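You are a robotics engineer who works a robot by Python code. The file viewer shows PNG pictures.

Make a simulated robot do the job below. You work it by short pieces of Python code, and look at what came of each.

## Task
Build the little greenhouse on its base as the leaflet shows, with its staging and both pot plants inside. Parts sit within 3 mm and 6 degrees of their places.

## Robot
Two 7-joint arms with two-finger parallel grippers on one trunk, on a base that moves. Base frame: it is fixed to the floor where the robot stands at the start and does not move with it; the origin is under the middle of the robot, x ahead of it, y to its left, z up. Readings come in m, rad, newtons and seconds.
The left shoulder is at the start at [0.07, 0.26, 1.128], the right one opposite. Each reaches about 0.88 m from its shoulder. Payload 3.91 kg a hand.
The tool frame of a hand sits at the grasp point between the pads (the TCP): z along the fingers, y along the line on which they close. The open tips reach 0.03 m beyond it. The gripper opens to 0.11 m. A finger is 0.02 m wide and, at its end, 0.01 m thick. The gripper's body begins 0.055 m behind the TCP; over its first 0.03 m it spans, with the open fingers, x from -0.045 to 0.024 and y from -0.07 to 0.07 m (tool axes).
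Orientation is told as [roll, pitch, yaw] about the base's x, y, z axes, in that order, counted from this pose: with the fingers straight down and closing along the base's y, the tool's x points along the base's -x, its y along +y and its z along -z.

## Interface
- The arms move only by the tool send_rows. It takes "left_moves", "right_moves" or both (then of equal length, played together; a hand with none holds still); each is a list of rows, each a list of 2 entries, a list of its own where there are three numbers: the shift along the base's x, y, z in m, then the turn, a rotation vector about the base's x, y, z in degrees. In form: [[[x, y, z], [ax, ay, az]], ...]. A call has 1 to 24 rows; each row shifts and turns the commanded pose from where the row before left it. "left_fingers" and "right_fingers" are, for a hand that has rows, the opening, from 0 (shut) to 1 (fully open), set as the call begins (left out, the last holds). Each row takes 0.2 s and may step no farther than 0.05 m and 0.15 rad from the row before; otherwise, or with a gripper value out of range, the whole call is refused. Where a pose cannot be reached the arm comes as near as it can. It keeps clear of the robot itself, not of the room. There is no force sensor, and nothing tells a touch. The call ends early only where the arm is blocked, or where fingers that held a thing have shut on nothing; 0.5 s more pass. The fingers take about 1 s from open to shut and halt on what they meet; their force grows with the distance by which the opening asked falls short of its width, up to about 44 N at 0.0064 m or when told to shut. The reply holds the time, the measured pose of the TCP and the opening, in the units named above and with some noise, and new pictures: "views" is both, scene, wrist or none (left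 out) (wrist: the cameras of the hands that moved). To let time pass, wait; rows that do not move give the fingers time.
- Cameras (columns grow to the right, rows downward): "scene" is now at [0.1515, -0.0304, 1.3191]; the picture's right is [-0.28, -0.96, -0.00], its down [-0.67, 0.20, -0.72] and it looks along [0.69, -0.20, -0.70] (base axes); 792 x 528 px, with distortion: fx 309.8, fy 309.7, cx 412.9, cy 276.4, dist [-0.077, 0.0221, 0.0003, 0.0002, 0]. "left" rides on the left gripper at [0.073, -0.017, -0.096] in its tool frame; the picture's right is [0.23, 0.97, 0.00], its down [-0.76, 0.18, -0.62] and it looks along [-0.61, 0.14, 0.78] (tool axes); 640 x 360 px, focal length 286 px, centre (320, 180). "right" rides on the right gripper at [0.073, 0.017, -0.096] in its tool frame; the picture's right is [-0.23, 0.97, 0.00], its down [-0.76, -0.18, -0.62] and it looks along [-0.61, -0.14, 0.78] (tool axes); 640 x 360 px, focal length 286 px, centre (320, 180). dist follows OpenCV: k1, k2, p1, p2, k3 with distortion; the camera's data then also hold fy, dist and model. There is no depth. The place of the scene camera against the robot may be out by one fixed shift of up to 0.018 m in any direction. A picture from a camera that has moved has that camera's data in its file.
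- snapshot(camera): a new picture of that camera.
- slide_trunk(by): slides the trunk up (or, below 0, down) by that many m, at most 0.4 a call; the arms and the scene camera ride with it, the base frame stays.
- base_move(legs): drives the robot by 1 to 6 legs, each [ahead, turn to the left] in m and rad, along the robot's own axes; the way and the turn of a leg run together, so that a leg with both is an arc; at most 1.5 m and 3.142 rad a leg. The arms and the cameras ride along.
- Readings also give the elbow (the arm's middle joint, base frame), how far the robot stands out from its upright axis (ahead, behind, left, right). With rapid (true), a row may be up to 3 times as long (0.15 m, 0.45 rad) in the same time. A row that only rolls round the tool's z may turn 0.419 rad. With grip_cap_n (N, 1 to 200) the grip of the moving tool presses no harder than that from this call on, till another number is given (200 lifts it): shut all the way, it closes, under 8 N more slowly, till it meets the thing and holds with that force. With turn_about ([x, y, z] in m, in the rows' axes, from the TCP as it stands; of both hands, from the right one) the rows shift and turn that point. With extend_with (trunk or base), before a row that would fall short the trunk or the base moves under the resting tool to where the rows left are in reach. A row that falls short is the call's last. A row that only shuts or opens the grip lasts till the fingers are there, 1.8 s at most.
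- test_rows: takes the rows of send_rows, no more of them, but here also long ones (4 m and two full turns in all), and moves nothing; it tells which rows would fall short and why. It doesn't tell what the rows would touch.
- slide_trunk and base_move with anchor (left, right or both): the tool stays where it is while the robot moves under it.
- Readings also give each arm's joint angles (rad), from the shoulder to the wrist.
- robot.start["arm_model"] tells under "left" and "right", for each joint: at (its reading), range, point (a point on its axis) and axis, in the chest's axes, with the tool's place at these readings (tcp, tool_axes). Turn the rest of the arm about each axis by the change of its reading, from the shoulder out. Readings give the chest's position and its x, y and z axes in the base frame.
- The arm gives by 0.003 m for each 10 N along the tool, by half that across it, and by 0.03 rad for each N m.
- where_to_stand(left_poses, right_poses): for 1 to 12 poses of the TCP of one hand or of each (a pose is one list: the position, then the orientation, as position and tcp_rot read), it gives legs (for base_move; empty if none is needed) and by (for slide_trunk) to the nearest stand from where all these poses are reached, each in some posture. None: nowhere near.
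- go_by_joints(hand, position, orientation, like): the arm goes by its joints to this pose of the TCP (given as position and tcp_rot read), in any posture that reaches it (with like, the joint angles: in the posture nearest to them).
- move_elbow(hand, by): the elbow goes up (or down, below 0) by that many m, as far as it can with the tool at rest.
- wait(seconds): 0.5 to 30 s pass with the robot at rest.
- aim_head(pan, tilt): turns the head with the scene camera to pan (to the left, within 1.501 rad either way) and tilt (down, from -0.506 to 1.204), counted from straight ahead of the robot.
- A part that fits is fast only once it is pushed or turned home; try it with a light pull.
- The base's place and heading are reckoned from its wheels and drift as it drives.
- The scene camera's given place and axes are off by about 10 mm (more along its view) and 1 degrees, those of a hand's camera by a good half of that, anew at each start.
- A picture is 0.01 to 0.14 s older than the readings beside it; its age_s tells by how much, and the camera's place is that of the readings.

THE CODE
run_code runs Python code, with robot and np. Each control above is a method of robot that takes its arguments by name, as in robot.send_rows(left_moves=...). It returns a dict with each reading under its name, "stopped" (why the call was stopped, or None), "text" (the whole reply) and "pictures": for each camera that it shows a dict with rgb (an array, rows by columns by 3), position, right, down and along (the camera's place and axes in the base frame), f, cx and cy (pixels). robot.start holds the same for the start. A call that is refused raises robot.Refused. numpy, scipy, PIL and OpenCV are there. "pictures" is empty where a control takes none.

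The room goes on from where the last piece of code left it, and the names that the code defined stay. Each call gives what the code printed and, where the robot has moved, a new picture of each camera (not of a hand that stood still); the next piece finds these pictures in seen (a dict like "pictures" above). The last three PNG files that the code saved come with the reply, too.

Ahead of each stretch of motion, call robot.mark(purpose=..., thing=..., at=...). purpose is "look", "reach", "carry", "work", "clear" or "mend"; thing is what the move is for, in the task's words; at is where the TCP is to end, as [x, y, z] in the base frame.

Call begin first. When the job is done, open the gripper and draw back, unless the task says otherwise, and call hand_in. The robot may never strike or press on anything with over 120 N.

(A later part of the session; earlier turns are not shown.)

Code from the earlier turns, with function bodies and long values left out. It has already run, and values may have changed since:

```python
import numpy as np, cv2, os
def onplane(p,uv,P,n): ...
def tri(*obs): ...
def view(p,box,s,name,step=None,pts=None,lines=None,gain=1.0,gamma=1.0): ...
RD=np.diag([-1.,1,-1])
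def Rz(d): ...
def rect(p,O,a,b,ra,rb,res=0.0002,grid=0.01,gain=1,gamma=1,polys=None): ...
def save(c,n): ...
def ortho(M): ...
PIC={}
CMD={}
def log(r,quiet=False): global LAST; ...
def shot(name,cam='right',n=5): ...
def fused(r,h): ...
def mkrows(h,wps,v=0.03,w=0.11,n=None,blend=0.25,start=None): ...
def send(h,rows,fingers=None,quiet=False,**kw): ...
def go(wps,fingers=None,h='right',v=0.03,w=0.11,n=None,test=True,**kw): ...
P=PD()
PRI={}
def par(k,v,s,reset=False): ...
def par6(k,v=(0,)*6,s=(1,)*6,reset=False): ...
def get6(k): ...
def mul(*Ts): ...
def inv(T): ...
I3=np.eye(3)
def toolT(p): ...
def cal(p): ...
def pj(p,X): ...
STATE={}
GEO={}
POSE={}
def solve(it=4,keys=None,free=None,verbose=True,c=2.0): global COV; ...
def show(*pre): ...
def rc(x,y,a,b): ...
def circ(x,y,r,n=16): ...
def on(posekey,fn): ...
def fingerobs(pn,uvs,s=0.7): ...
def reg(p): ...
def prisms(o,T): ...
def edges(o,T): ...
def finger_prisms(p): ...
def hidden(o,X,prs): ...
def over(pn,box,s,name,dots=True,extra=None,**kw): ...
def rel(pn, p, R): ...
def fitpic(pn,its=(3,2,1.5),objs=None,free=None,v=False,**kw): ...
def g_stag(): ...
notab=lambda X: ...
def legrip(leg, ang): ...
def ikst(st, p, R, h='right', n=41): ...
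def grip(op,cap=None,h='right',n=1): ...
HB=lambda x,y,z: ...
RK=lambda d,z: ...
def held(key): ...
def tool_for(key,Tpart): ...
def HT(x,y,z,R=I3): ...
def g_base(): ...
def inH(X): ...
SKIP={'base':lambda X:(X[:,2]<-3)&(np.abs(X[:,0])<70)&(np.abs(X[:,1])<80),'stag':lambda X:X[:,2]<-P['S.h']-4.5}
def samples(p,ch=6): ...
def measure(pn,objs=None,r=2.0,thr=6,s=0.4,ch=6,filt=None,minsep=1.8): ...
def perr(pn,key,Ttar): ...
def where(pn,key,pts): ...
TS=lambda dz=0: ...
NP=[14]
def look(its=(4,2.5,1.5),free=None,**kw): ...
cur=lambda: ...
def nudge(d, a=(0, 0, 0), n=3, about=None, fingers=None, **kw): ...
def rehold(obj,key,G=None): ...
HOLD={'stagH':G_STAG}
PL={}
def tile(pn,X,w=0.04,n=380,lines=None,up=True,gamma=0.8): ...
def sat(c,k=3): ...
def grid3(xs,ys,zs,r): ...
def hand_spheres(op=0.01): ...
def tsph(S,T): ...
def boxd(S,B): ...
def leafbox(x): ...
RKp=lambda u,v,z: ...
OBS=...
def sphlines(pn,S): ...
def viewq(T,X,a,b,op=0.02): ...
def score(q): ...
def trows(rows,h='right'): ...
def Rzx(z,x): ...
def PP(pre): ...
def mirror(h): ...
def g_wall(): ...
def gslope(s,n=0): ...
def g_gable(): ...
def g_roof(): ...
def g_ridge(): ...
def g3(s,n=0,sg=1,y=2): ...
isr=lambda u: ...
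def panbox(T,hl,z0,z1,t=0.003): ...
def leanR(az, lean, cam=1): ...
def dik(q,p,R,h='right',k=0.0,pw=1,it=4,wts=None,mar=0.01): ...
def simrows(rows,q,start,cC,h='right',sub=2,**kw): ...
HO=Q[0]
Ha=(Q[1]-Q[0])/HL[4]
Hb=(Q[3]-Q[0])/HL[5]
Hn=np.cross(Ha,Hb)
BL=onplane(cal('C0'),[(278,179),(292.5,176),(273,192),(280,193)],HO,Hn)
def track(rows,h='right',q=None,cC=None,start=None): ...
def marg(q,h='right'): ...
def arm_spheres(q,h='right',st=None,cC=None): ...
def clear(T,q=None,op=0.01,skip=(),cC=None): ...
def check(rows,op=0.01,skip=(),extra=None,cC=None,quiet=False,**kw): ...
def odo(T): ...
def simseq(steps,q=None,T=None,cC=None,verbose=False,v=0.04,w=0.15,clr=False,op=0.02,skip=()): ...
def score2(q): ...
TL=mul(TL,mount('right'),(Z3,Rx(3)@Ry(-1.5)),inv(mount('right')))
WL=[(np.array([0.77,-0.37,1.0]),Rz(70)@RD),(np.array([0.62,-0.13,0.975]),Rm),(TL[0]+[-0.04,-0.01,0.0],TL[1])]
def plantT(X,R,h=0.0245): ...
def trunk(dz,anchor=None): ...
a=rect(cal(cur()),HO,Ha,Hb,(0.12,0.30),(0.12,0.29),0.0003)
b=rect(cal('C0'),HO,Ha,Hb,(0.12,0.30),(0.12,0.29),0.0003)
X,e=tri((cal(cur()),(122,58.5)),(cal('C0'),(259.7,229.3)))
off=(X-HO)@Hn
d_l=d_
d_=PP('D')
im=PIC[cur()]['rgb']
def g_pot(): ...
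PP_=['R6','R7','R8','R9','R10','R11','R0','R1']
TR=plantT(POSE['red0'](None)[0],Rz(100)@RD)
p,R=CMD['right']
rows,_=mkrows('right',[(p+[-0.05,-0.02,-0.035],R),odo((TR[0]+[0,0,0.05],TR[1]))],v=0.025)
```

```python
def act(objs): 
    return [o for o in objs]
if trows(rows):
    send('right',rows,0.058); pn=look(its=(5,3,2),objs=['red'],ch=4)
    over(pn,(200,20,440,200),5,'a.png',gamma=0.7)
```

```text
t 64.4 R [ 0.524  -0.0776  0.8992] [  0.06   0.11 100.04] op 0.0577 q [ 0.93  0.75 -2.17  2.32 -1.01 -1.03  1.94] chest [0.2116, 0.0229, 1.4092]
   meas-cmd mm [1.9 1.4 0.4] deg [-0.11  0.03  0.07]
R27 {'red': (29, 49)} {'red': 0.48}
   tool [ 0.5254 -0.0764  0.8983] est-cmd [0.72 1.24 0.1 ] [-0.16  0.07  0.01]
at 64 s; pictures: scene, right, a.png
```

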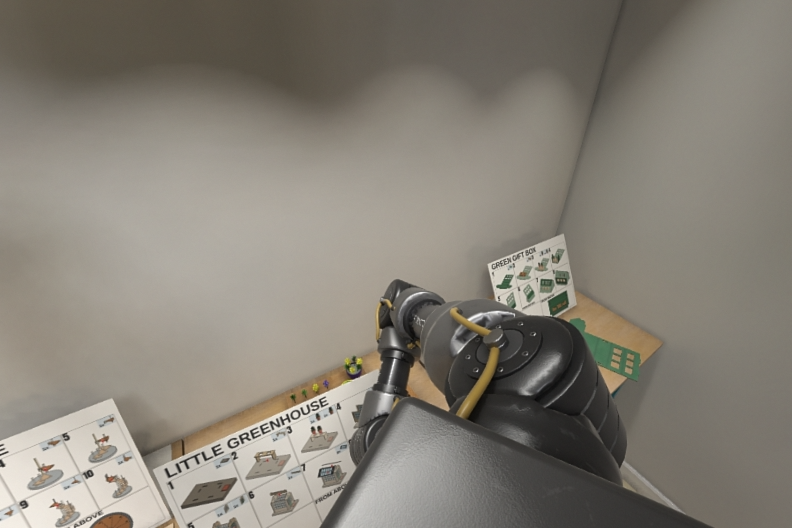

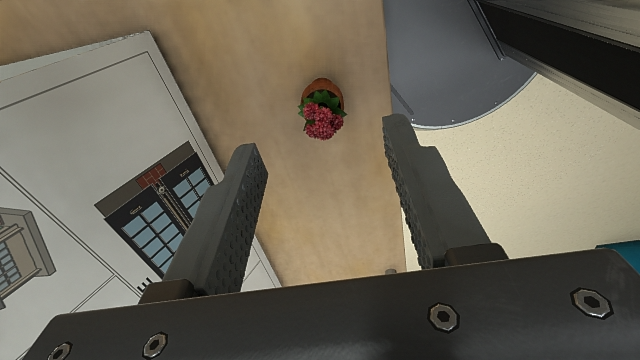

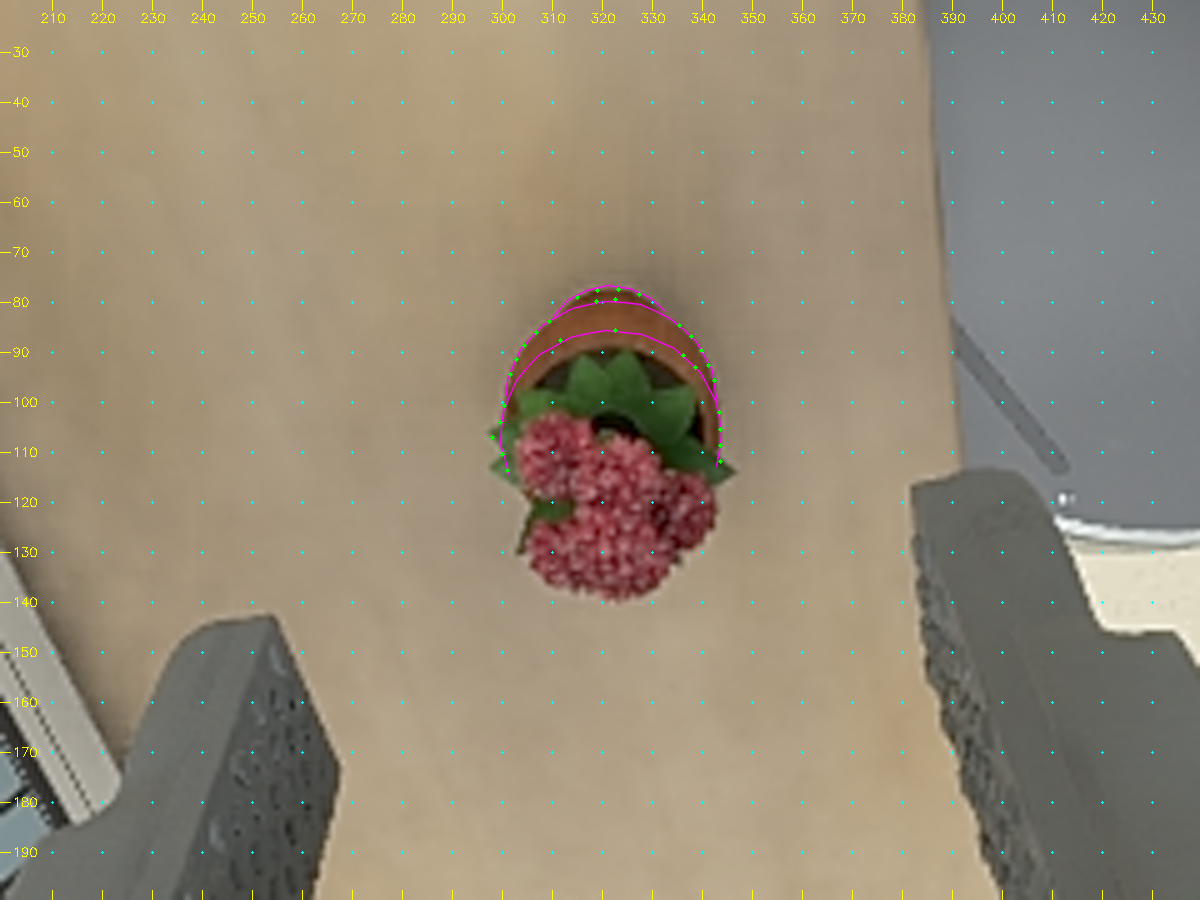

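```python
par('T.ri',10.8,0.6)
def g_pot():
    g=PP('T'); cy=lambda r,a,b:([circ(0,0,r,20)],b-a,(np.array([0,0,(a+b)/2]),I3))
    return [cy(g('r'),g('z0'),g('z1')),cy(g('rb'),0,g('z0')+1),cy(11.5,32,52),cy(g('ri'),g('z1')-3,g('z1')+0.01)]
GEO['red']=GEO['purple']=g_pot
TR=plantT(POSE['red0'](None)[0],Rz(100)@RD,0.0255)
go([rel(cur(),*TR)],v=0.007)
pn=look(its=(5,3,2),objs=['red'],ch=4); print(mul(inv(toolT(PIC[pn])),POSE['red0'](None))[0]*1e3)
over(pn,(200,60,440,240),5,'a.png',gamma=0.7);
```

```text
t 66.4 R [ 0.5234 -0.0804  0.8506] [ -0.06  -0.11 100.15] op 0.0577 q [ 0.79  0.81 -2.1   2.15 -0.72 -1.01  1.55] chest [0.2113, 0.0236, 1.41]
   meas-cmd mm [1.4 0.4 1.1] deg [0.   0.01 0.13]
R28 {'red': (58, 69)} {'red': 0.93}
   tool [ 0.525  -0.0785  0.8498] est-cmd [1.08 0.43 0.71] [-0.1  -0.05  0.11]
[-0.8324  0.3309 50.1136]
at 66 s; pictures: scene, right, a.png
```

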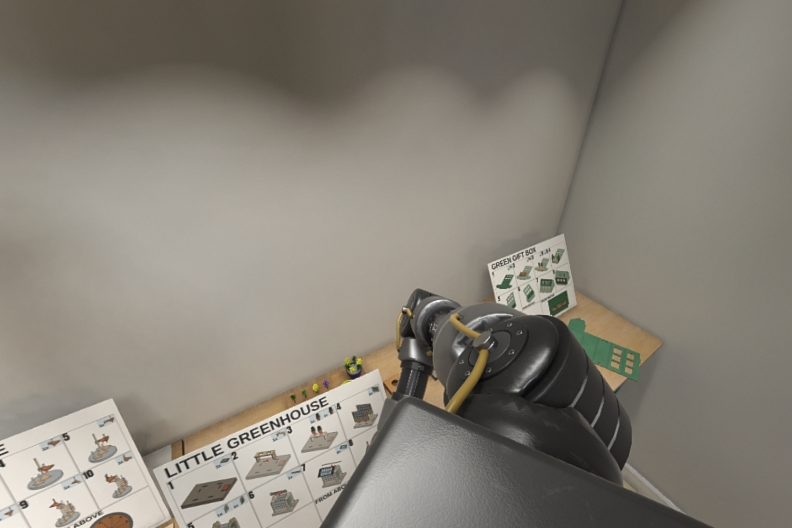

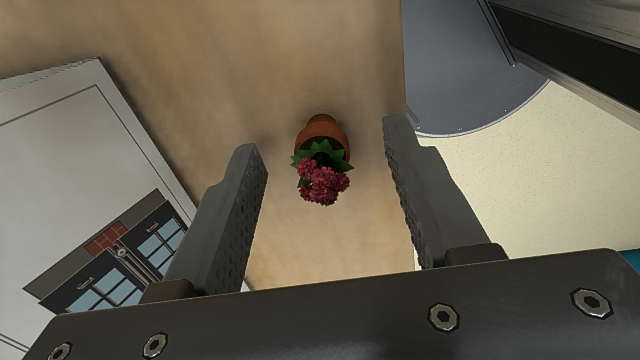

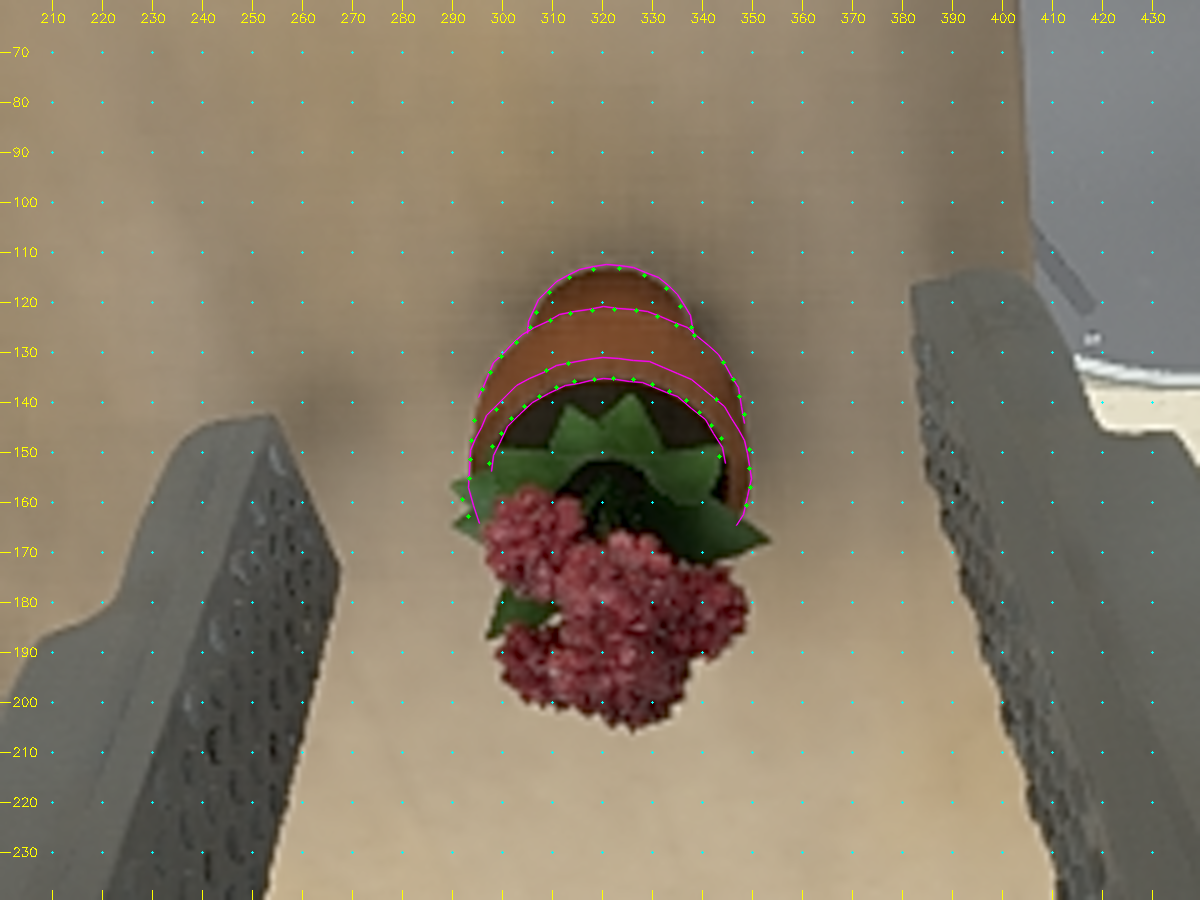

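```python
solve(2,keys=lambda k:k[2:] in(('red',),('purple',)),free=lambda u:u.startswith(('T.','red0','purple0','picR27','picR28'))); show('T.')
def take(obj,key,G=None,s=(2,2,2,2,2,2)):
    G=G if G is not None else mul(inv(toolT(PIC[cur()])),POSE[STATE[obj]](PIC[cur()])); par6(key,s=s,reset=True); HOLD[key]=G; POSE[key]=lambda p:mul(toolT(p),G,get6(key)); STATE[obj]=key; OBS.pop(obj,None)
grip(0,25)
take('red','redH',s=(1,1,0.3,1,1,0)); pn=look(objs=['red'],free=['redH'],ch=4); show('redH')
def potT(sg,dz=0,yaw=0): return mul(POSE['stag2'](None),(np.array([0,sg*23,-P['T.z0']+dz])*1e-3,Rz(yaw)))
Tp=tool_for('redH',potT(1,30,-10))
p,R=CMD['right']; EXP=np.array([[0,0,0.04,0.014]])
rows,_=mkrows('right',[(p+[0,-0.01,0.04],R),([0.62,-0.22,0.92],R),([0.80,-0.29,0.945],R),odo((Tp[0]+[-0.04,0.01,0.015],Tp[1])),odo(Tp)],v=0.033); check(rows,0.026,extra=EXP); print(trows(rows))
```

```text
solve n 302 med 0.48 >3: 20 step 0.071
T. r=12.94(0.04) z0=17.56(0.14) z1=26.90(0.13) rb=8.61(0.09) rt=10.30(0.00) ri=11.12(0.07)
t 68.5 R [ 0.5238 -0.0793  0.8505] [ -0.06  -0.11 100.04] op 0.0263 q [ 0.78  0.81 -2.1   2.15 -0.72 -1.01  1.55] chest [0.2113, 0.0238, 1.41]
   meas-cmd mm [1.4 1.7 0.8] deg [0.08 0.03 0.09]
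R29 {'red': (52, 59)} {'red': 0.19}
   tool [ 0.5253 -0.0775  0.8492] est-cmd [1.29 1.39 0.16] [0.03 0.05 0.05]
redH .x=0.57(0.10) .y=0.11(0.16) .z=-0.00(0.28) .a=0.09(0.21) .b=0.08(0.23) .c=0.00(0.00)
rows 19 {'table': (8, 0), 'wall': (41, 18), 'base': (49, 18), 'stag': (8, 18)} ok True marg 0.21 end q [ 1.03  1.19 -1.91  0.71 -0.8   0.45  0.26]
True
at 69 s; pictures: scene, right
```

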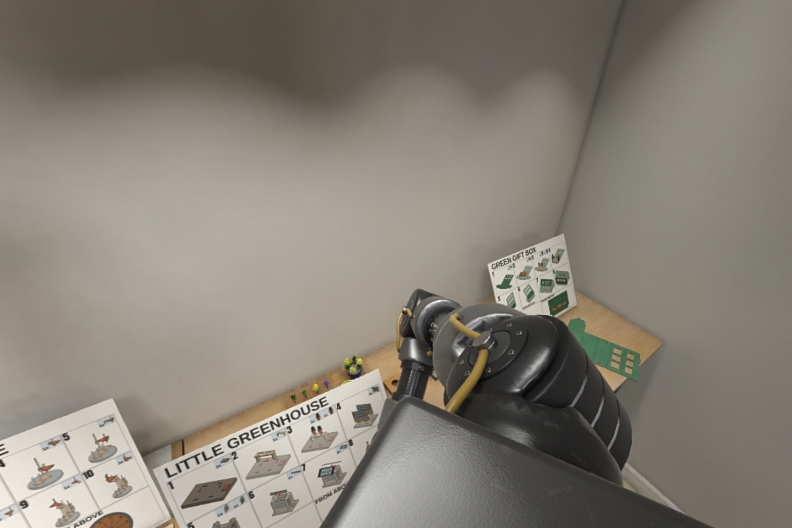

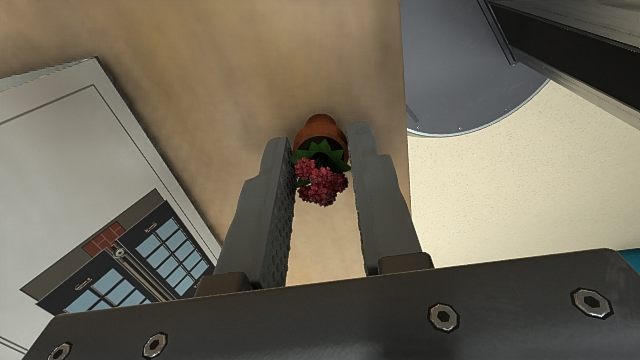

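```python
robot.mark(purpose='carry',thing='red pot plant',at=(Tp[0]-[0,0,0.03]).round(3).tolist())
send('right',rows)
pn=look(its=(6,3,2,1.5),objs=['base','stag','red']); perr(pn,'redH',potT(1,0,-10))
over(pn,(140,0,520,260),3.5,'a.png',gamma=0.8);
```

```text
t 72.8 R [ 0.9693 -0.3458  0.9234] [ -0.46  -0.11 101.01] op 0.0262 q [ 1.03  1.19 -1.92  0.71 -0.79  0.45  0.26] chest [0.2115, 0.0238, 1.4098]
   meas-cmd mm [ 2.2 -1.7  1.1] deg [ 0.1  -0.3   0.03]
R30 {'base': (77, 104), 'stag': (89, 129), 'red': (29, 36)} {'base': 0.41, 'stag': 0.38, 'red': 0.61}
   tool [ 0.9712 -0.3431  0.9215] est-cmd [ 2.18 -1.38 -0.23] [ 0.12 -0.18 -0.03]
  part err mm [ 2.11 -1.71 29.78] deg [ 0.09 -0.2  -0.03]
at 73 s; pictures: scene, right, a.png
```

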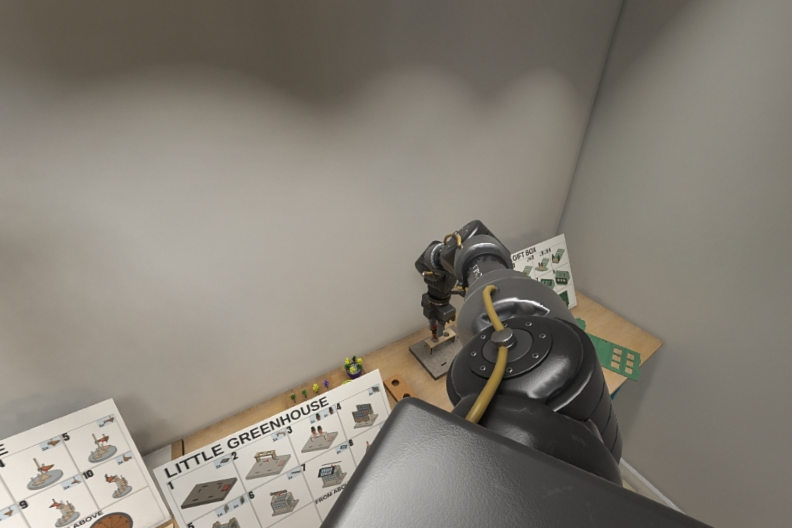

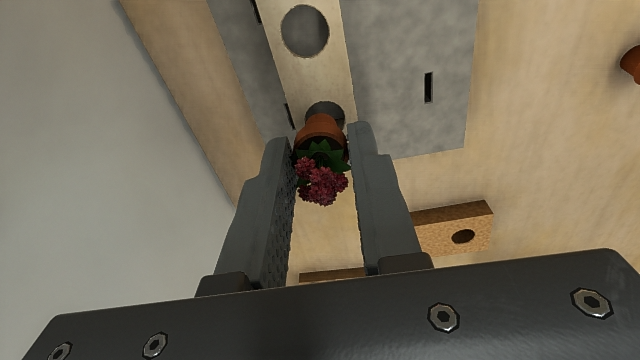

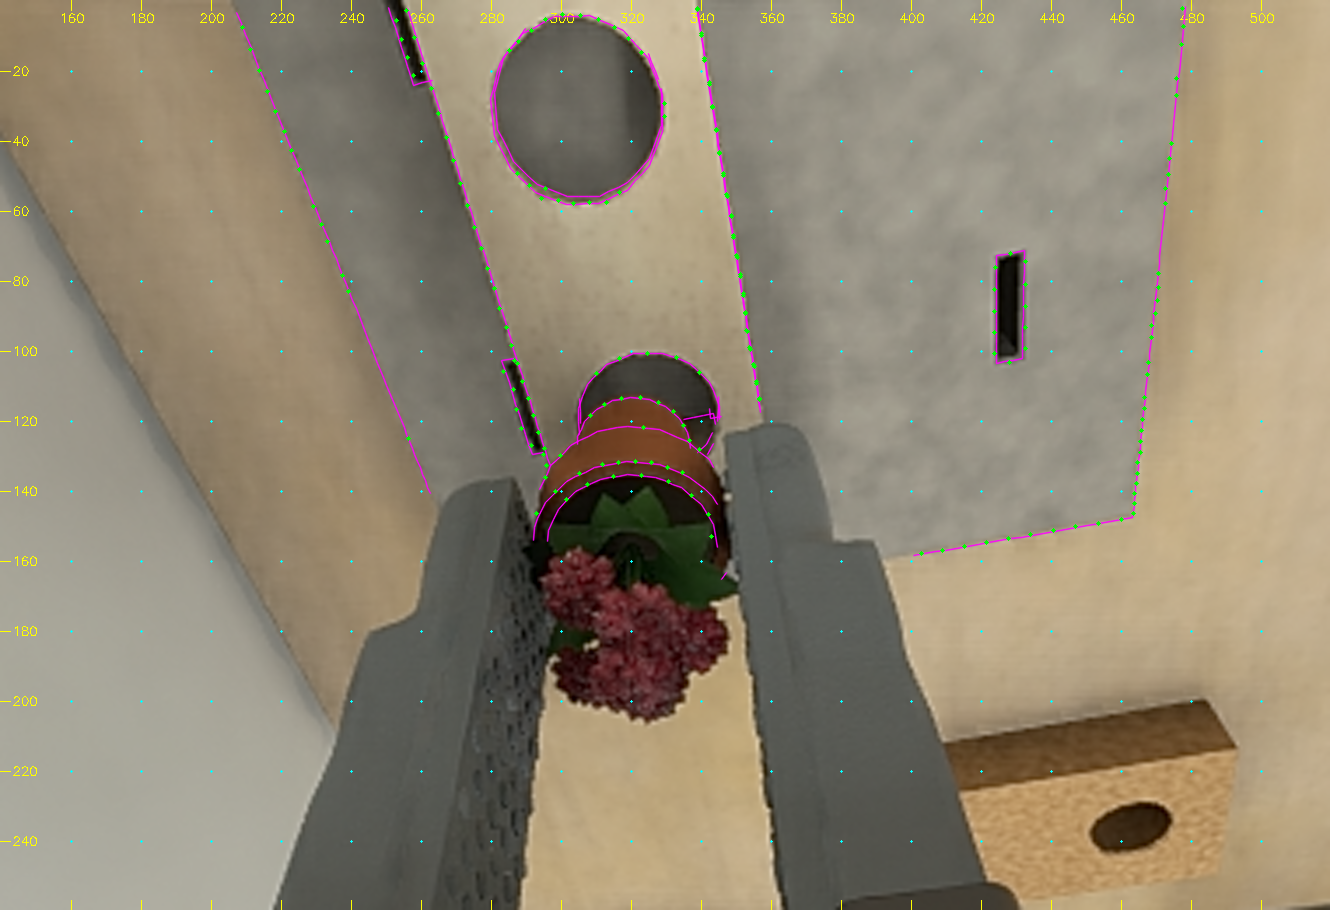

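```python
pn=cur(); go([rel(pn,*tool_for('redH',potT(1,22,-10))),rel(pn,*tool_for('redH',potT(1,11,-10)))],v=0.004)
pn=look(objs=['base','stag','red']); e,a=perr(pn,'redH',potT(1,0,-10))
if np.hypot(*e[:2])<2.2 and e[2]<13:
    go([rel(pn,*tool_for('redH',potT(1,7,-10))),rel(pn,*tool_for('redH',potT(1,-0.5,-10)))],v=0.003)
    pn=look(objs=['base','stag','red']); e,a=perr(pn,'redH',potT(1,0,-10))
over(pn,(200,0,460,230),4.5,'a.png',gamma=0.8);
```

```text
t 74.6 R [ 0.9655 -0.3417  0.9029] [ -0.11   0.46 101.01] op 0.0262 q [ 0.98  1.14 -1.92  0.66 -0.75  0.47  0.28] chest [0.2115, 0.0237, 1.4097]
   meas-cmd mm [ 1.2  0.7 -0.5] deg [-0.38 -0.26 -0.01]
R31 {'base': (80, 111), 'stag': (87, 130), 'red': (26, 36)} {'base': 0.28, 'stag': 0.27, 'red': 0.6}
   tool [ 0.9683 -0.3395  0.9014] est-cmd [ 1.58  0.84 -1.62] [-0.27 -0.11 -0.1 ]
  part err mm [-0.28  1.96  9.6 ] deg [-0.38  0.14 -0.08]
t 76.0 R [ 0.9659 -0.3433  0.893 ] [ -0.17  -0.29 101.01] op 0.0262 q [ 0.94  1.11 -1.92  0.58 -0.72  0.53  0.28] chest [0.2113, 0.0237, 1.4098]
   meas-cmd mm [0.9 1.5 0.1] deg [-0.07 -0.06 -0.07]
R32 {'base': (90, 117), 'stag': (88, 114), 'red': (19, 27)} {'base': 0.35, 'stag': 0.33, 'red': 0.52}
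   tool [ 0.9684 -0.3413  0.892 ] est-cmd [ 1.1   1.25 -0.83] [-0.08  0.23 -0.04]
  part err mm [-0.65  0.71  0.29] deg [0.25 0.3  0.06]
at 76 s; pictures: scene, right, a.png
```

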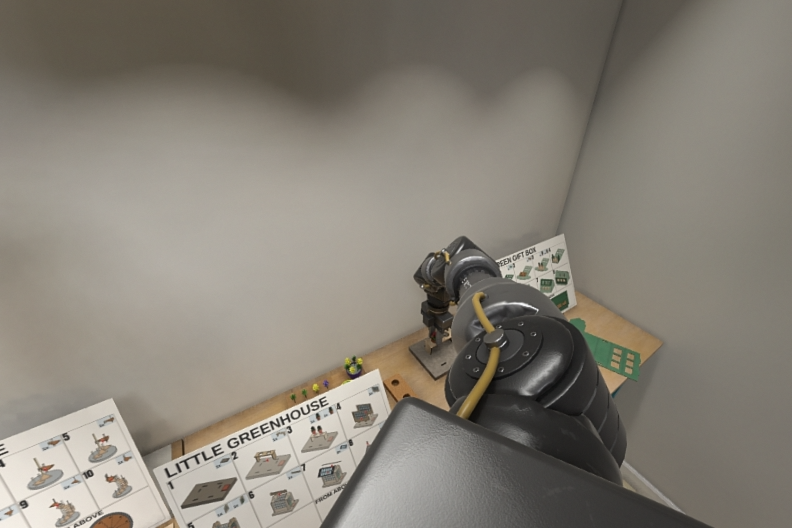

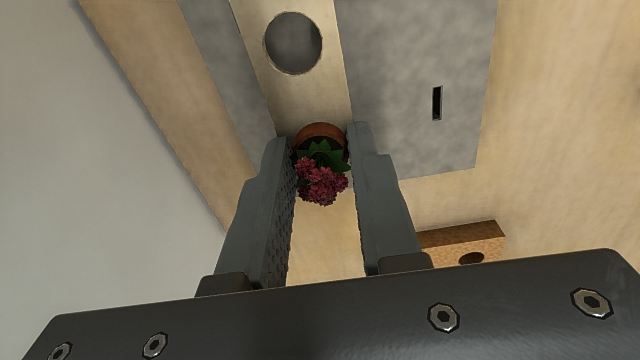

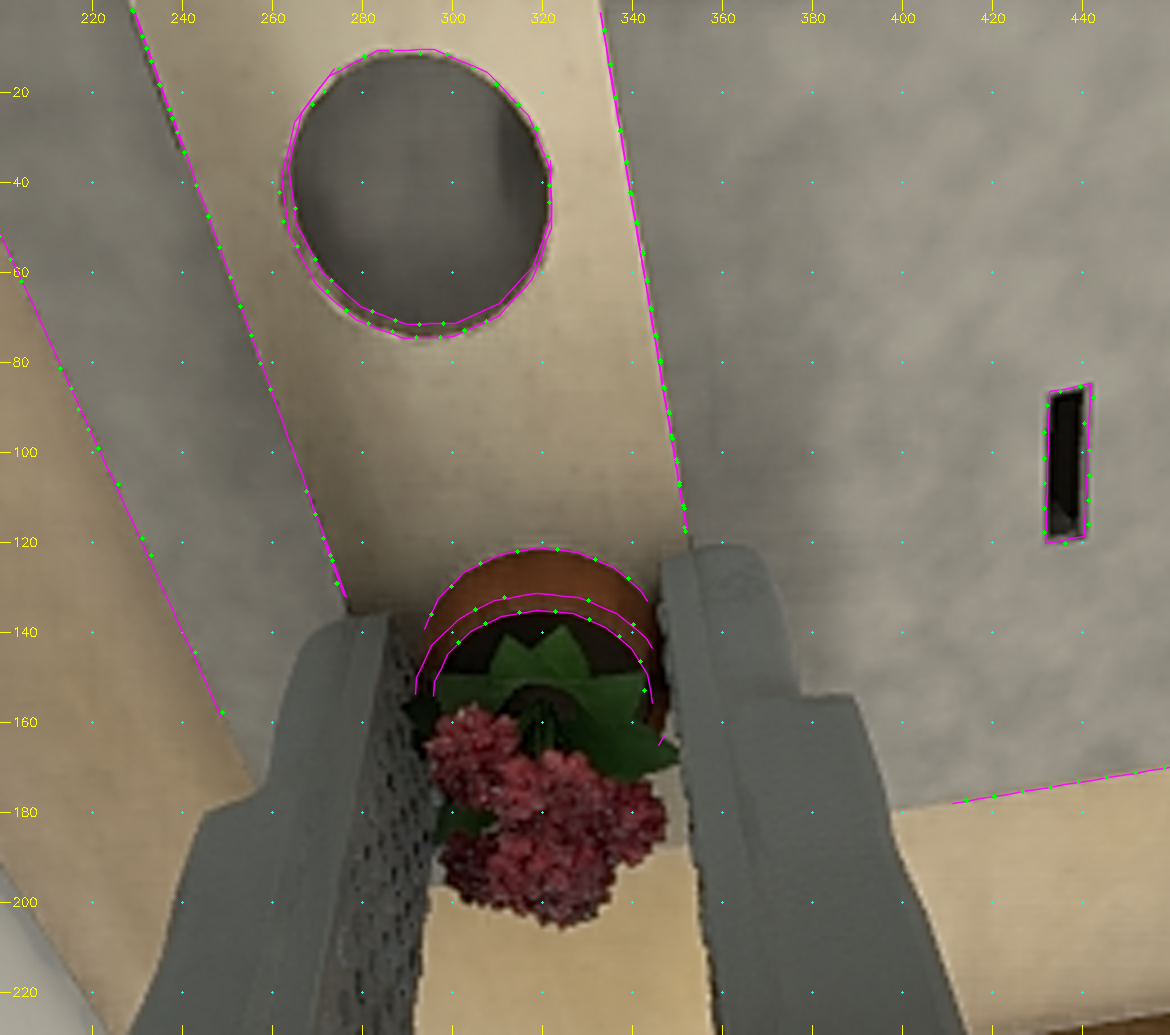

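```python
robot.mark(purpose='work',thing='red pot plant',at=CMD['right'][0].round(3).tolist())
nudge([0.5,-0.5,-4.7],n=3); pn=look(objs=['base','stag','red']); perr(pn,'redH',potT(1,0,-10))
nudge([0,0,6.7],n=3); pn=look(objs=['base','stag','red']); perr(pn,'redH',potT(1,0,-10))
```

```text
t 76.8 R [ 0.9663 -0.3436  0.8928] [ -0.17  -0.29 101.01] op 0.0262 q [ 0.93  1.09 -1.94  0.54 -0.71  0.56  0.28] chest [0.2094, 0.0262, 1.4104]
   meas-cmd mm [0.8 2.  4.6] deg [-0.06 -0.06 -0.06]
R33 {'base': (89, 118), 'stag': (89, 113), 'red': (19, 27)} {'base': 0.22, 'stag': 0.3, 'red': 0.54}
   tool [ 0.9686 -0.3416  0.8918] est-cmd [0.67 1.41 3.65] [-0.03  0.15 -0.07]
  part err mm [-0.47  0.48  0.07] deg [0.29 0.21 0.03]
t 77.9 R [ 0.9673 -0.3453  0.8971] [ -0.11  -0.29 101.01] op 0.0262 q [ 0.94  1.11 -1.93  0.57 -0.73  0.54  0.27] chest [0.2106, 0.0242, 1.4092]
   meas-cmd mm [ 1.2 -0.   1.3] deg [-0.07  0.03 -0.05]
R34 {'base': (81, 114), 'stag': (83, 114), 'red': (24, 27)} {'base': 0.29, 'stag': 0.23, 'red': 0.54}
   tool [ 0.9691 -0.3424  0.8949] est-cmd [1.17 0.58 0.01] [-0.1   0.08 -0.04]
  part err mm [-0.09 -0.51  3.13] deg [0.2  0.16 0.06]
at 78 s; pictures: scene
```

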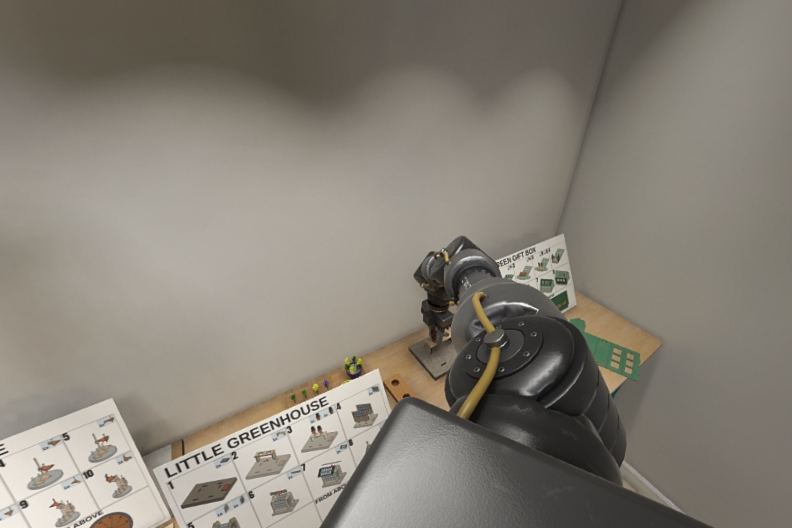

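```python
nudge([0,0.2,-8.8],n=4); pn=look(objs=['base','stag','red']); perr(pn,'redH',potT(1,0,-10))
nudge([0,0,6.7],n=3); pn=look(objs=['base','stag','red']); perr(pn,'redH',potT(1,0,-10))
```

```text
t 78.9 R [ 0.9664 -0.3447  0.8945] [ -0.17  -0.17 101.01] op 0.0262 q [ 0.93  1.08 -1.94  0.52 -0.72  0.57  0.28] chest [0.2078, 0.025, 1.4102]
   meas-cmd mm [0.6 0.8 7.5] deg [-0.14 -0.11 -0.09]
R35 {'base': (90, 118), 'stag': (91, 112), 'red': (18, 27)} {'base': 0.22, 'stag': 0.35, 'red': 0.53}
   tool [ 0.9688 -0.3422  0.8918] est-cmd [0.92 0.6  5.76] [-0.22 -0.03 -0.16]
  part err mm [-0.25 -0.36  0.08] deg [ 0.06  0.07 -0.06]
t 79.8 R [ 0.9675 -0.3447  0.8958] [ -0.11  -0.29 101.01] op 0.0262 q [ 0.94  1.1  -1.92  0.56 -0.73  0.55  0.27] chest [0.2106, 0.023, 1.409]
   meas-cmd mm [ 0.9 -0.3  1.2] deg [-0.08  0.06 -0.03]
R36 {'base': (84, 117), 'stag': (86, 114), 'red': (20, 27)} {'base': 0.25, 'stag': 0.34, 'red': 0.51}
   tool [ 0.9688 -0.3424  0.8925] est-cmd [ 0.94  0.39 -0.23] [-0.11  0.15 -0.06]
  part err mm [-0.41 -0.44  0.79] deg [0.21 0.22 0.04]
at 80 s; pictures: scene
```

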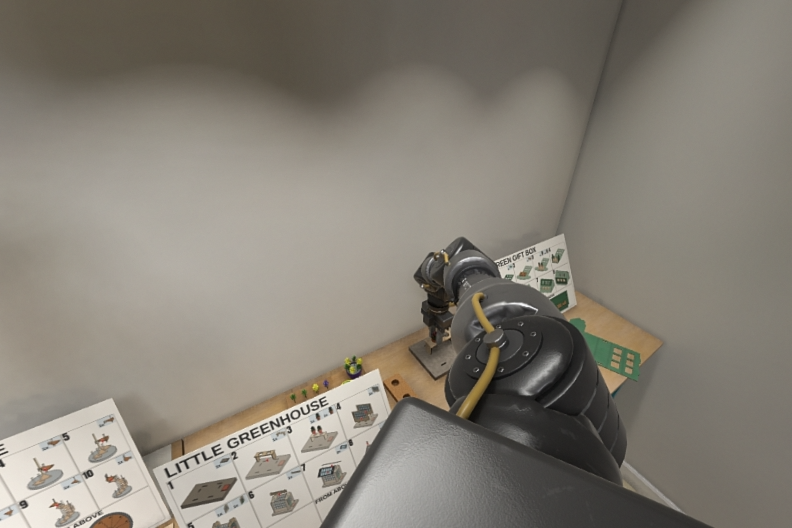

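```python
nudge([0.2,0.2,-2.0],n=2)
robot.mark(purpose='clear',thing='red pot plant',at=(CMD['right'][0]+[0,0,0.05]).round(3).tolist())
grip(0.056)
par6('red1',s=(1,1,0.3,1,1,0)); POSE['red1']=lambda p:mul(potT(1),get6('red1')); STATE['red']='red1'; OBS['red']=(potT(1)[0]+[0,0,0.027],I3,np.array([0.012,0.012,0.028]))
pn=look(objs=['base','stag','red'],free=['red1']); show('red1')
TP=plantT(POSE['purple0'](None)[0],Rz(100)@RD,0.0255)
p,R=CMD['right']
rows,e=mkrows('right',[(p+[0,0,0.045],R)],n=4); rows+=mkrows('right',[(p+[-0.04,0,0.06],R),odo((TP[0]+[0.03,0,0.065],TP[1])),odo((TP[0]+[0,0,0.05],TP[1]))],start=e,v=0.035)[0]
check(rows,0.056); print(trows(rows))
```

```text
t 80.5 R [ 0.967  -0.3446  0.8943] [ -0.11  -0.29 101.01] op 0.0262 q [ 0.93  1.09 -1.93  0.55 -0.72  0.56  0.28] chest [0.2101, 0.0235, 1.4092]
   meas-cmd mm [ 0.9 -0.3  2.4] deg [-0.08  0.01 -0.07]
t 81.3 R [ 0.9658 -0.3445  0.8934] [ -0.11  -0.29 101.01] op 0.056 q [ 0.93  1.1  -1.92  0.56 -0.72  0.55  0.28] chest [0.2107, 0.023, 1.4091]
   meas-cmd mm [ 0.  -0.6  1.4] deg [-0.11 -0.   -0.12]
R37 {'base': (100, 119), 'stag': (136, 157), 'red': (29, 36)} {'base': 0.24, 'stag': 0.28, 'red': 0.14}
   tool [ 0.9687 -0.342   0.8904] est-cmd [ 0.64  0.53 -0.35] [-0.16  0.19 -0.15]
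red1 .x=0.11(0.27) .y=-0.24(0.28) .z=0.03(0.28) .a=0.52(0.51) .b=-0.24(0.56) .c=0.00(0.00)
rows 17 {'wall': (42, 3), 'base': (48, 0), 'stag': (13, 0), 'pink': (39, 12), 'purple': (21, 15), 'red': (10, 0)} ok True marg 0.15 end q [ 0.69  1.6  -2.42  1.95  0.17 -0.35  0.45]
True
at 81 s; pictures: scene, right
```

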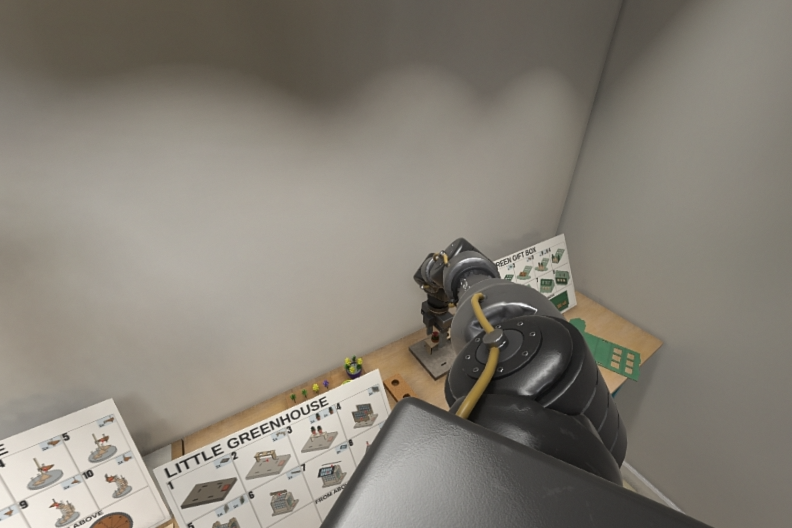

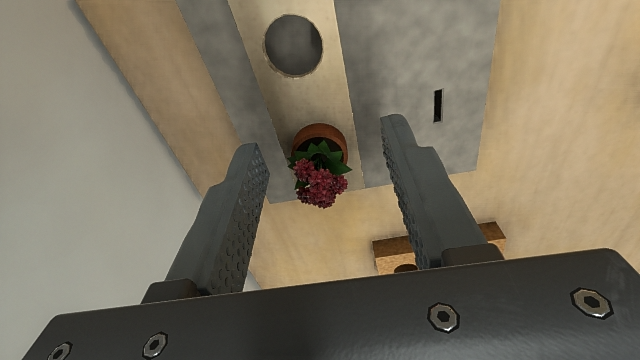

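```python
robot.mark(purpose='reach',thing='purple pot plant',at=TP[0].round(3).tolist())
send('right',rows)
PRI['purple0.x']=(P['purple0.x'],1.5); PRI['purple0.y']=(P['purple0.y'],1.5)
pn=look(its=(6,3,2),objs=['purple'],free=['purple0'],ch=4); show('purple0')
over(pn,(200,20,440,200),5,'a.png',gamma=0.7);
```

```text
t 85.2 R [ 0.5937 -0.39    0.902 ] [-0.17 -0.06 99.98] op 0.056 q [ 0.49  1.61 -2.24  1.95  0.18 -0.34  0.45] chest [0.2107, 0.0244, 1.4102]
   meas-cmd mm [ 1.3 -2.1  2.3] deg [ 0.06 -0.1   0.03]
R38 {'purple': (42, 60)} {'purple': 0.34}
   tool [ 0.5955 -0.3877  0.9016] est-cmd [ 1.46 -2.19  2.22] [ 0.07 -0.17 -0.02]
purple0 .x=593.15(0.65) .y=-384.66(0.67) .z=-0.03(0.20) .a=0.00(0.00) .b=0.00(0.00) .c=0.00(0.00)
at 85 s; pictures: scene, right, a.png
```

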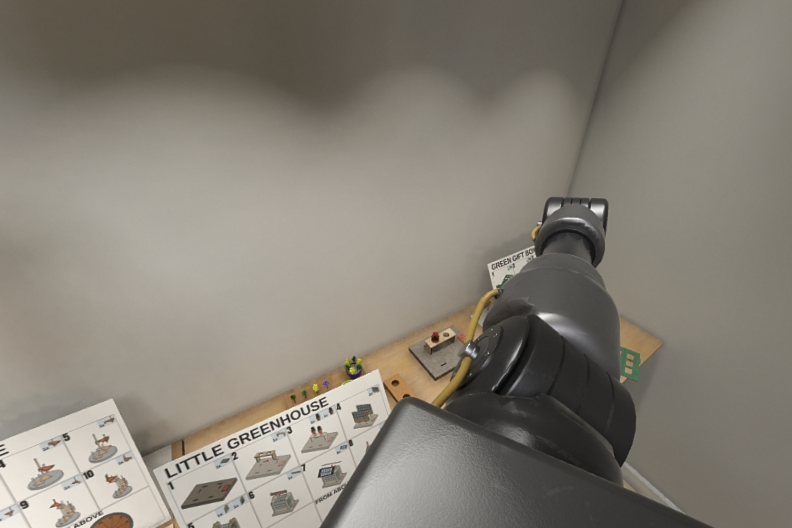

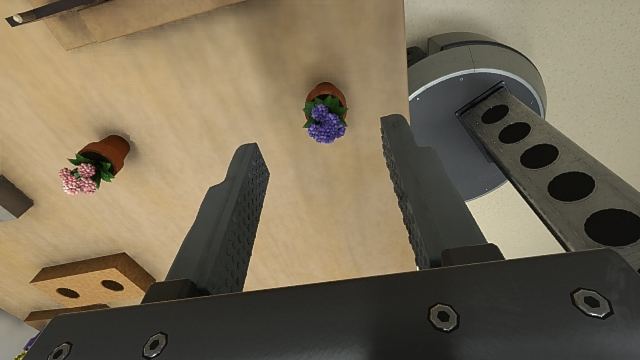

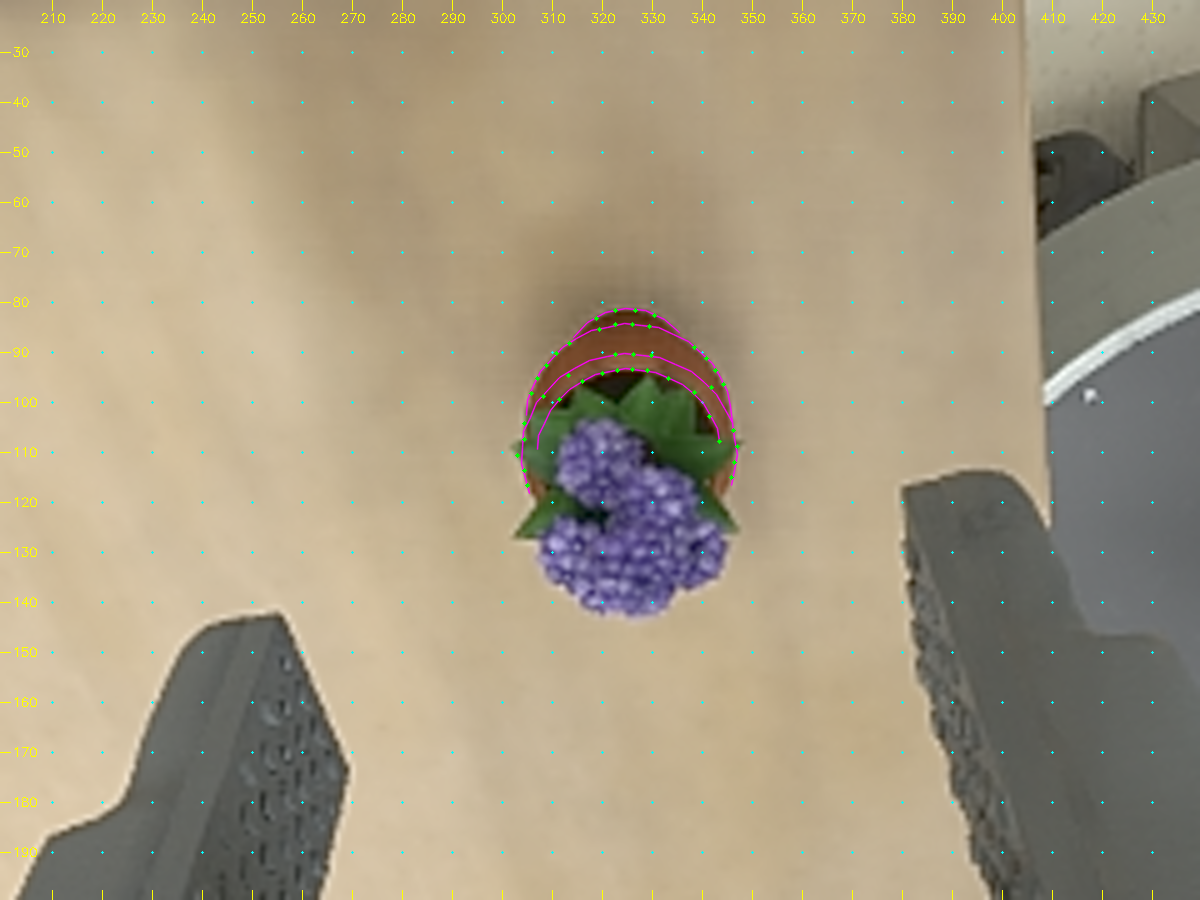

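```python
TYP=np.array([1.1,0.4,0.0])*1e-3
def relb(pn,p,R,f=0.5):
    a,Ra=rel(pn,p,R); b,Rb_=odo((np.array(p),R)); return f*a+(1-f)*(b-TYP),ortho(f*Ra+(1-f)*Rb_)
TP=plantT(POSE['purple0'](None)[0],Rz(100)@RD,0.0255)
go([relb(cur(),*TP)],v=0.007)
pn=look(its=(6,3,2),objs=['purple'],ch=4); e=mul(inv(toolT(PIC[pn])),POSE['purple0'](None))[0]*1e3; print(e)
if np.abs(e-[0,0,49.5]).max()<1.8:
    grip(0,25); take('purple','purH',s=(1,1,0.3,1,1,0)); pn=look(objs=['purple'],free=['purH'],ch=4); show('purH')
over(pn,(200,60,440,240),5,'a.png',gamma=0.7);
```

```text
t 87.5 R [ 0.5915 -0.387   0.849 ] [-0.17 -0.06 99.98] op 0.056 q [ 0.31  1.44 -2.12  1.8   0.24 -0.35  0.51] chest [0.2106, 0.0244, 1.4098]
   meas-cmd mm [ 1.5 -0.5  0. ] deg [ 0.11 -0.25  0.05]
R39 {'purple': (57, 70)} {'purple': 0.29}
   tool [ 0.5928 -0.3843  0.8483] est-cmd [ 0.94 -0.49  0.12] [ 0.05 -0.23 -0.01]
[ 0.4528 -0.1512 48.5079]
t 89.6 R [ 0.5914 -0.3858  0.8491] [-0.06 -0.11 99.98] op 0.0251 q [ 0.31  1.44 -2.11  1.8   0.24 -0.34  0.52] chest [0.2107, 0.0246, 1.4098]
   meas-cmd mm [ 1.5  0.5 -0.3] deg [ 0.17 -0.15  0.03]
R40 {'purple': (38, 56)} {'purple': 0.6}
   tool [ 0.5935 -0.3836  0.8474] est-cmd [ 1.66  0.18 -0.8 ] [ 0.15 -0.17 -0.02]
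purH .x=1.65(0.15) .y=0.06(0.17) .z=0.09(0.29) .a=0.85(0.24) .b=-4.47(0.34) .c=0.00(0.00)
at 90 s; pictures: scene, right, a.png
```

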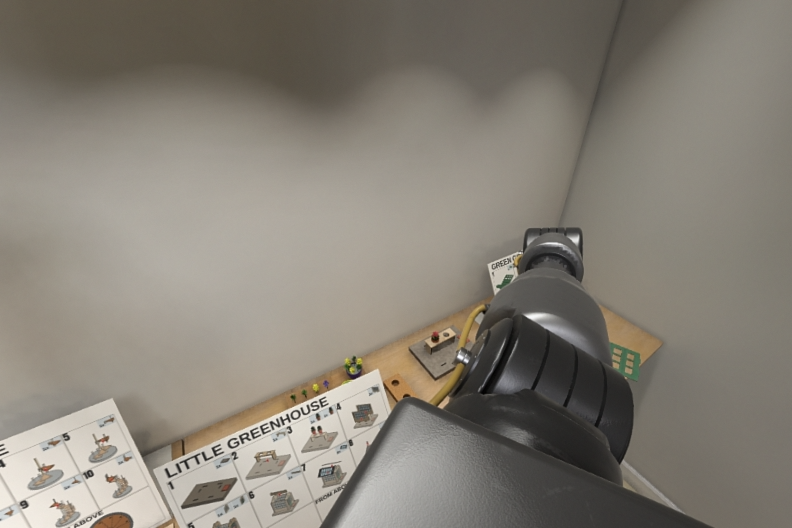

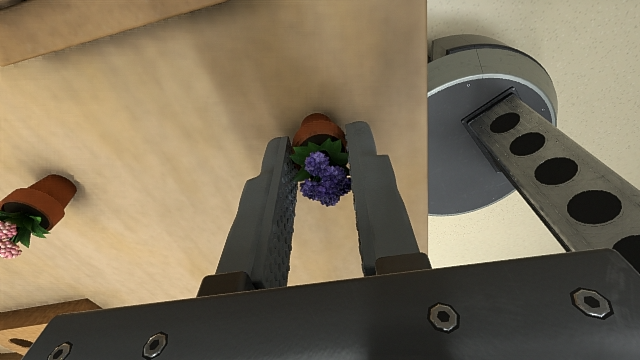

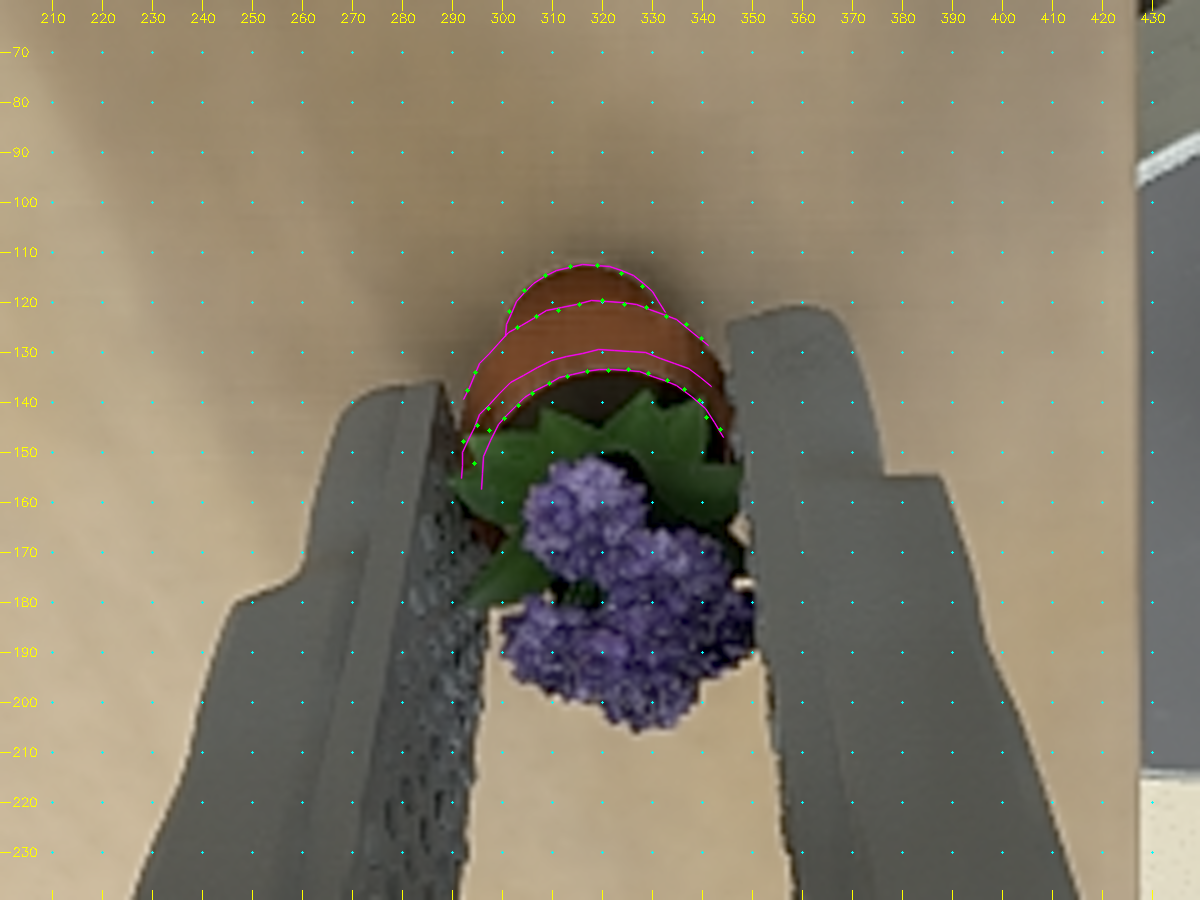

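```python
PRI['purH.b']=(0,5);PRI['purH.x']=(0,3); fitpic(cur(),(2,1.5),objs=['purple'],free=['purH'],ch=4); show('purH')
Tp=tool_for('purH',potT(-1,30,-10))
p,R=CMD['right']
rows,_=mkrows('right',[(p+[0,0,0.045],R),([0.68,-0.39,0.94],R),odo((Tp[0]+[-0.05,-0.01,0.015],Tp[1])),odo(Tp)],v=0.033); check(rows,0.026,extra=EXP)
if trows(rows):
    robot.mark(purpose='carry',thing='purple pot plant',at=(Tp[0]-[0,0,0.03]).round(3).tolist())
    send('right',rows); rehold('purple','purH2'); PRI['purH2.c']=(0,0); PRI['purH2.z']=(P['purH.z'],0.3)
    pn=look(its=(6,3,2,1.5),objs=['base','stag','purple'],free=['purH2'],ch=4); show('purH2'); perr(pn,'purH2',potT(-1,0,-10))
    over(pn,(140,0,520,260),3.5,'a.png',gamma=0.8);
```

```text
R40 {'purple': (36, 56)} {'purple': 0.19}
   tool [ 0.5935 -0.3836  0.8474] est-cmd [ 1.66  0.18 -0.8 ] [ 0.15 -0.17 -0.02]
purH .x=1.95(0.14) .y=0.16(0.16) .z=0.01(0.29) .a=0.92(0.23) .b=-5.38(0.32) .c=0.00(0.00)
rows 15 {'table': (7, 0), 'wall': (31, 14), 'base': (48, 14), 'stag': (7, 14), 'pink': (36, 6), 'roof1': (49, 0), 'red': (19, 14)} ok True marg 0.14 end q [ 0.87  0.99 -2.43  0.19 -0.32  1.07  0.67]
t 93.1 R [ 0.9796 -0.3868  0.9207] [  5.27   0.11 100.84] op 0.0251 q [ 0.88  0.98 -2.41  0.19 -0.38  1.06  0.62] chest [0.2106, 0.0236, 1.4084]
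   meas-cmd mm [ 1.5  1.2 -0.5] deg [-0.15 -0.26 -0.03]
R41 {'base': (145, 175), 'stag': (69, 110), 'purple': (49, 55)} {'base': 0.3, 'stag': 0.34, 'purple': 0.22}
   tool [ 0.9822 -0.3829  0.9195] est-cmd [ 1.95  2.06 -0.74] [-0.18 -0.25 -0.06]
purH2 .x=2.09(0.11) .y=-0.00(0.16) .z=0.04(0.29) .a=1.27(0.21) .b=-5.80(0.24) .c=0.00(0.00)
  part err mm [ 2.64  1.27 29.27] deg [ 0.06 -0.68 -0.05]
at 93 s; pictures: scene, right, a.png
```

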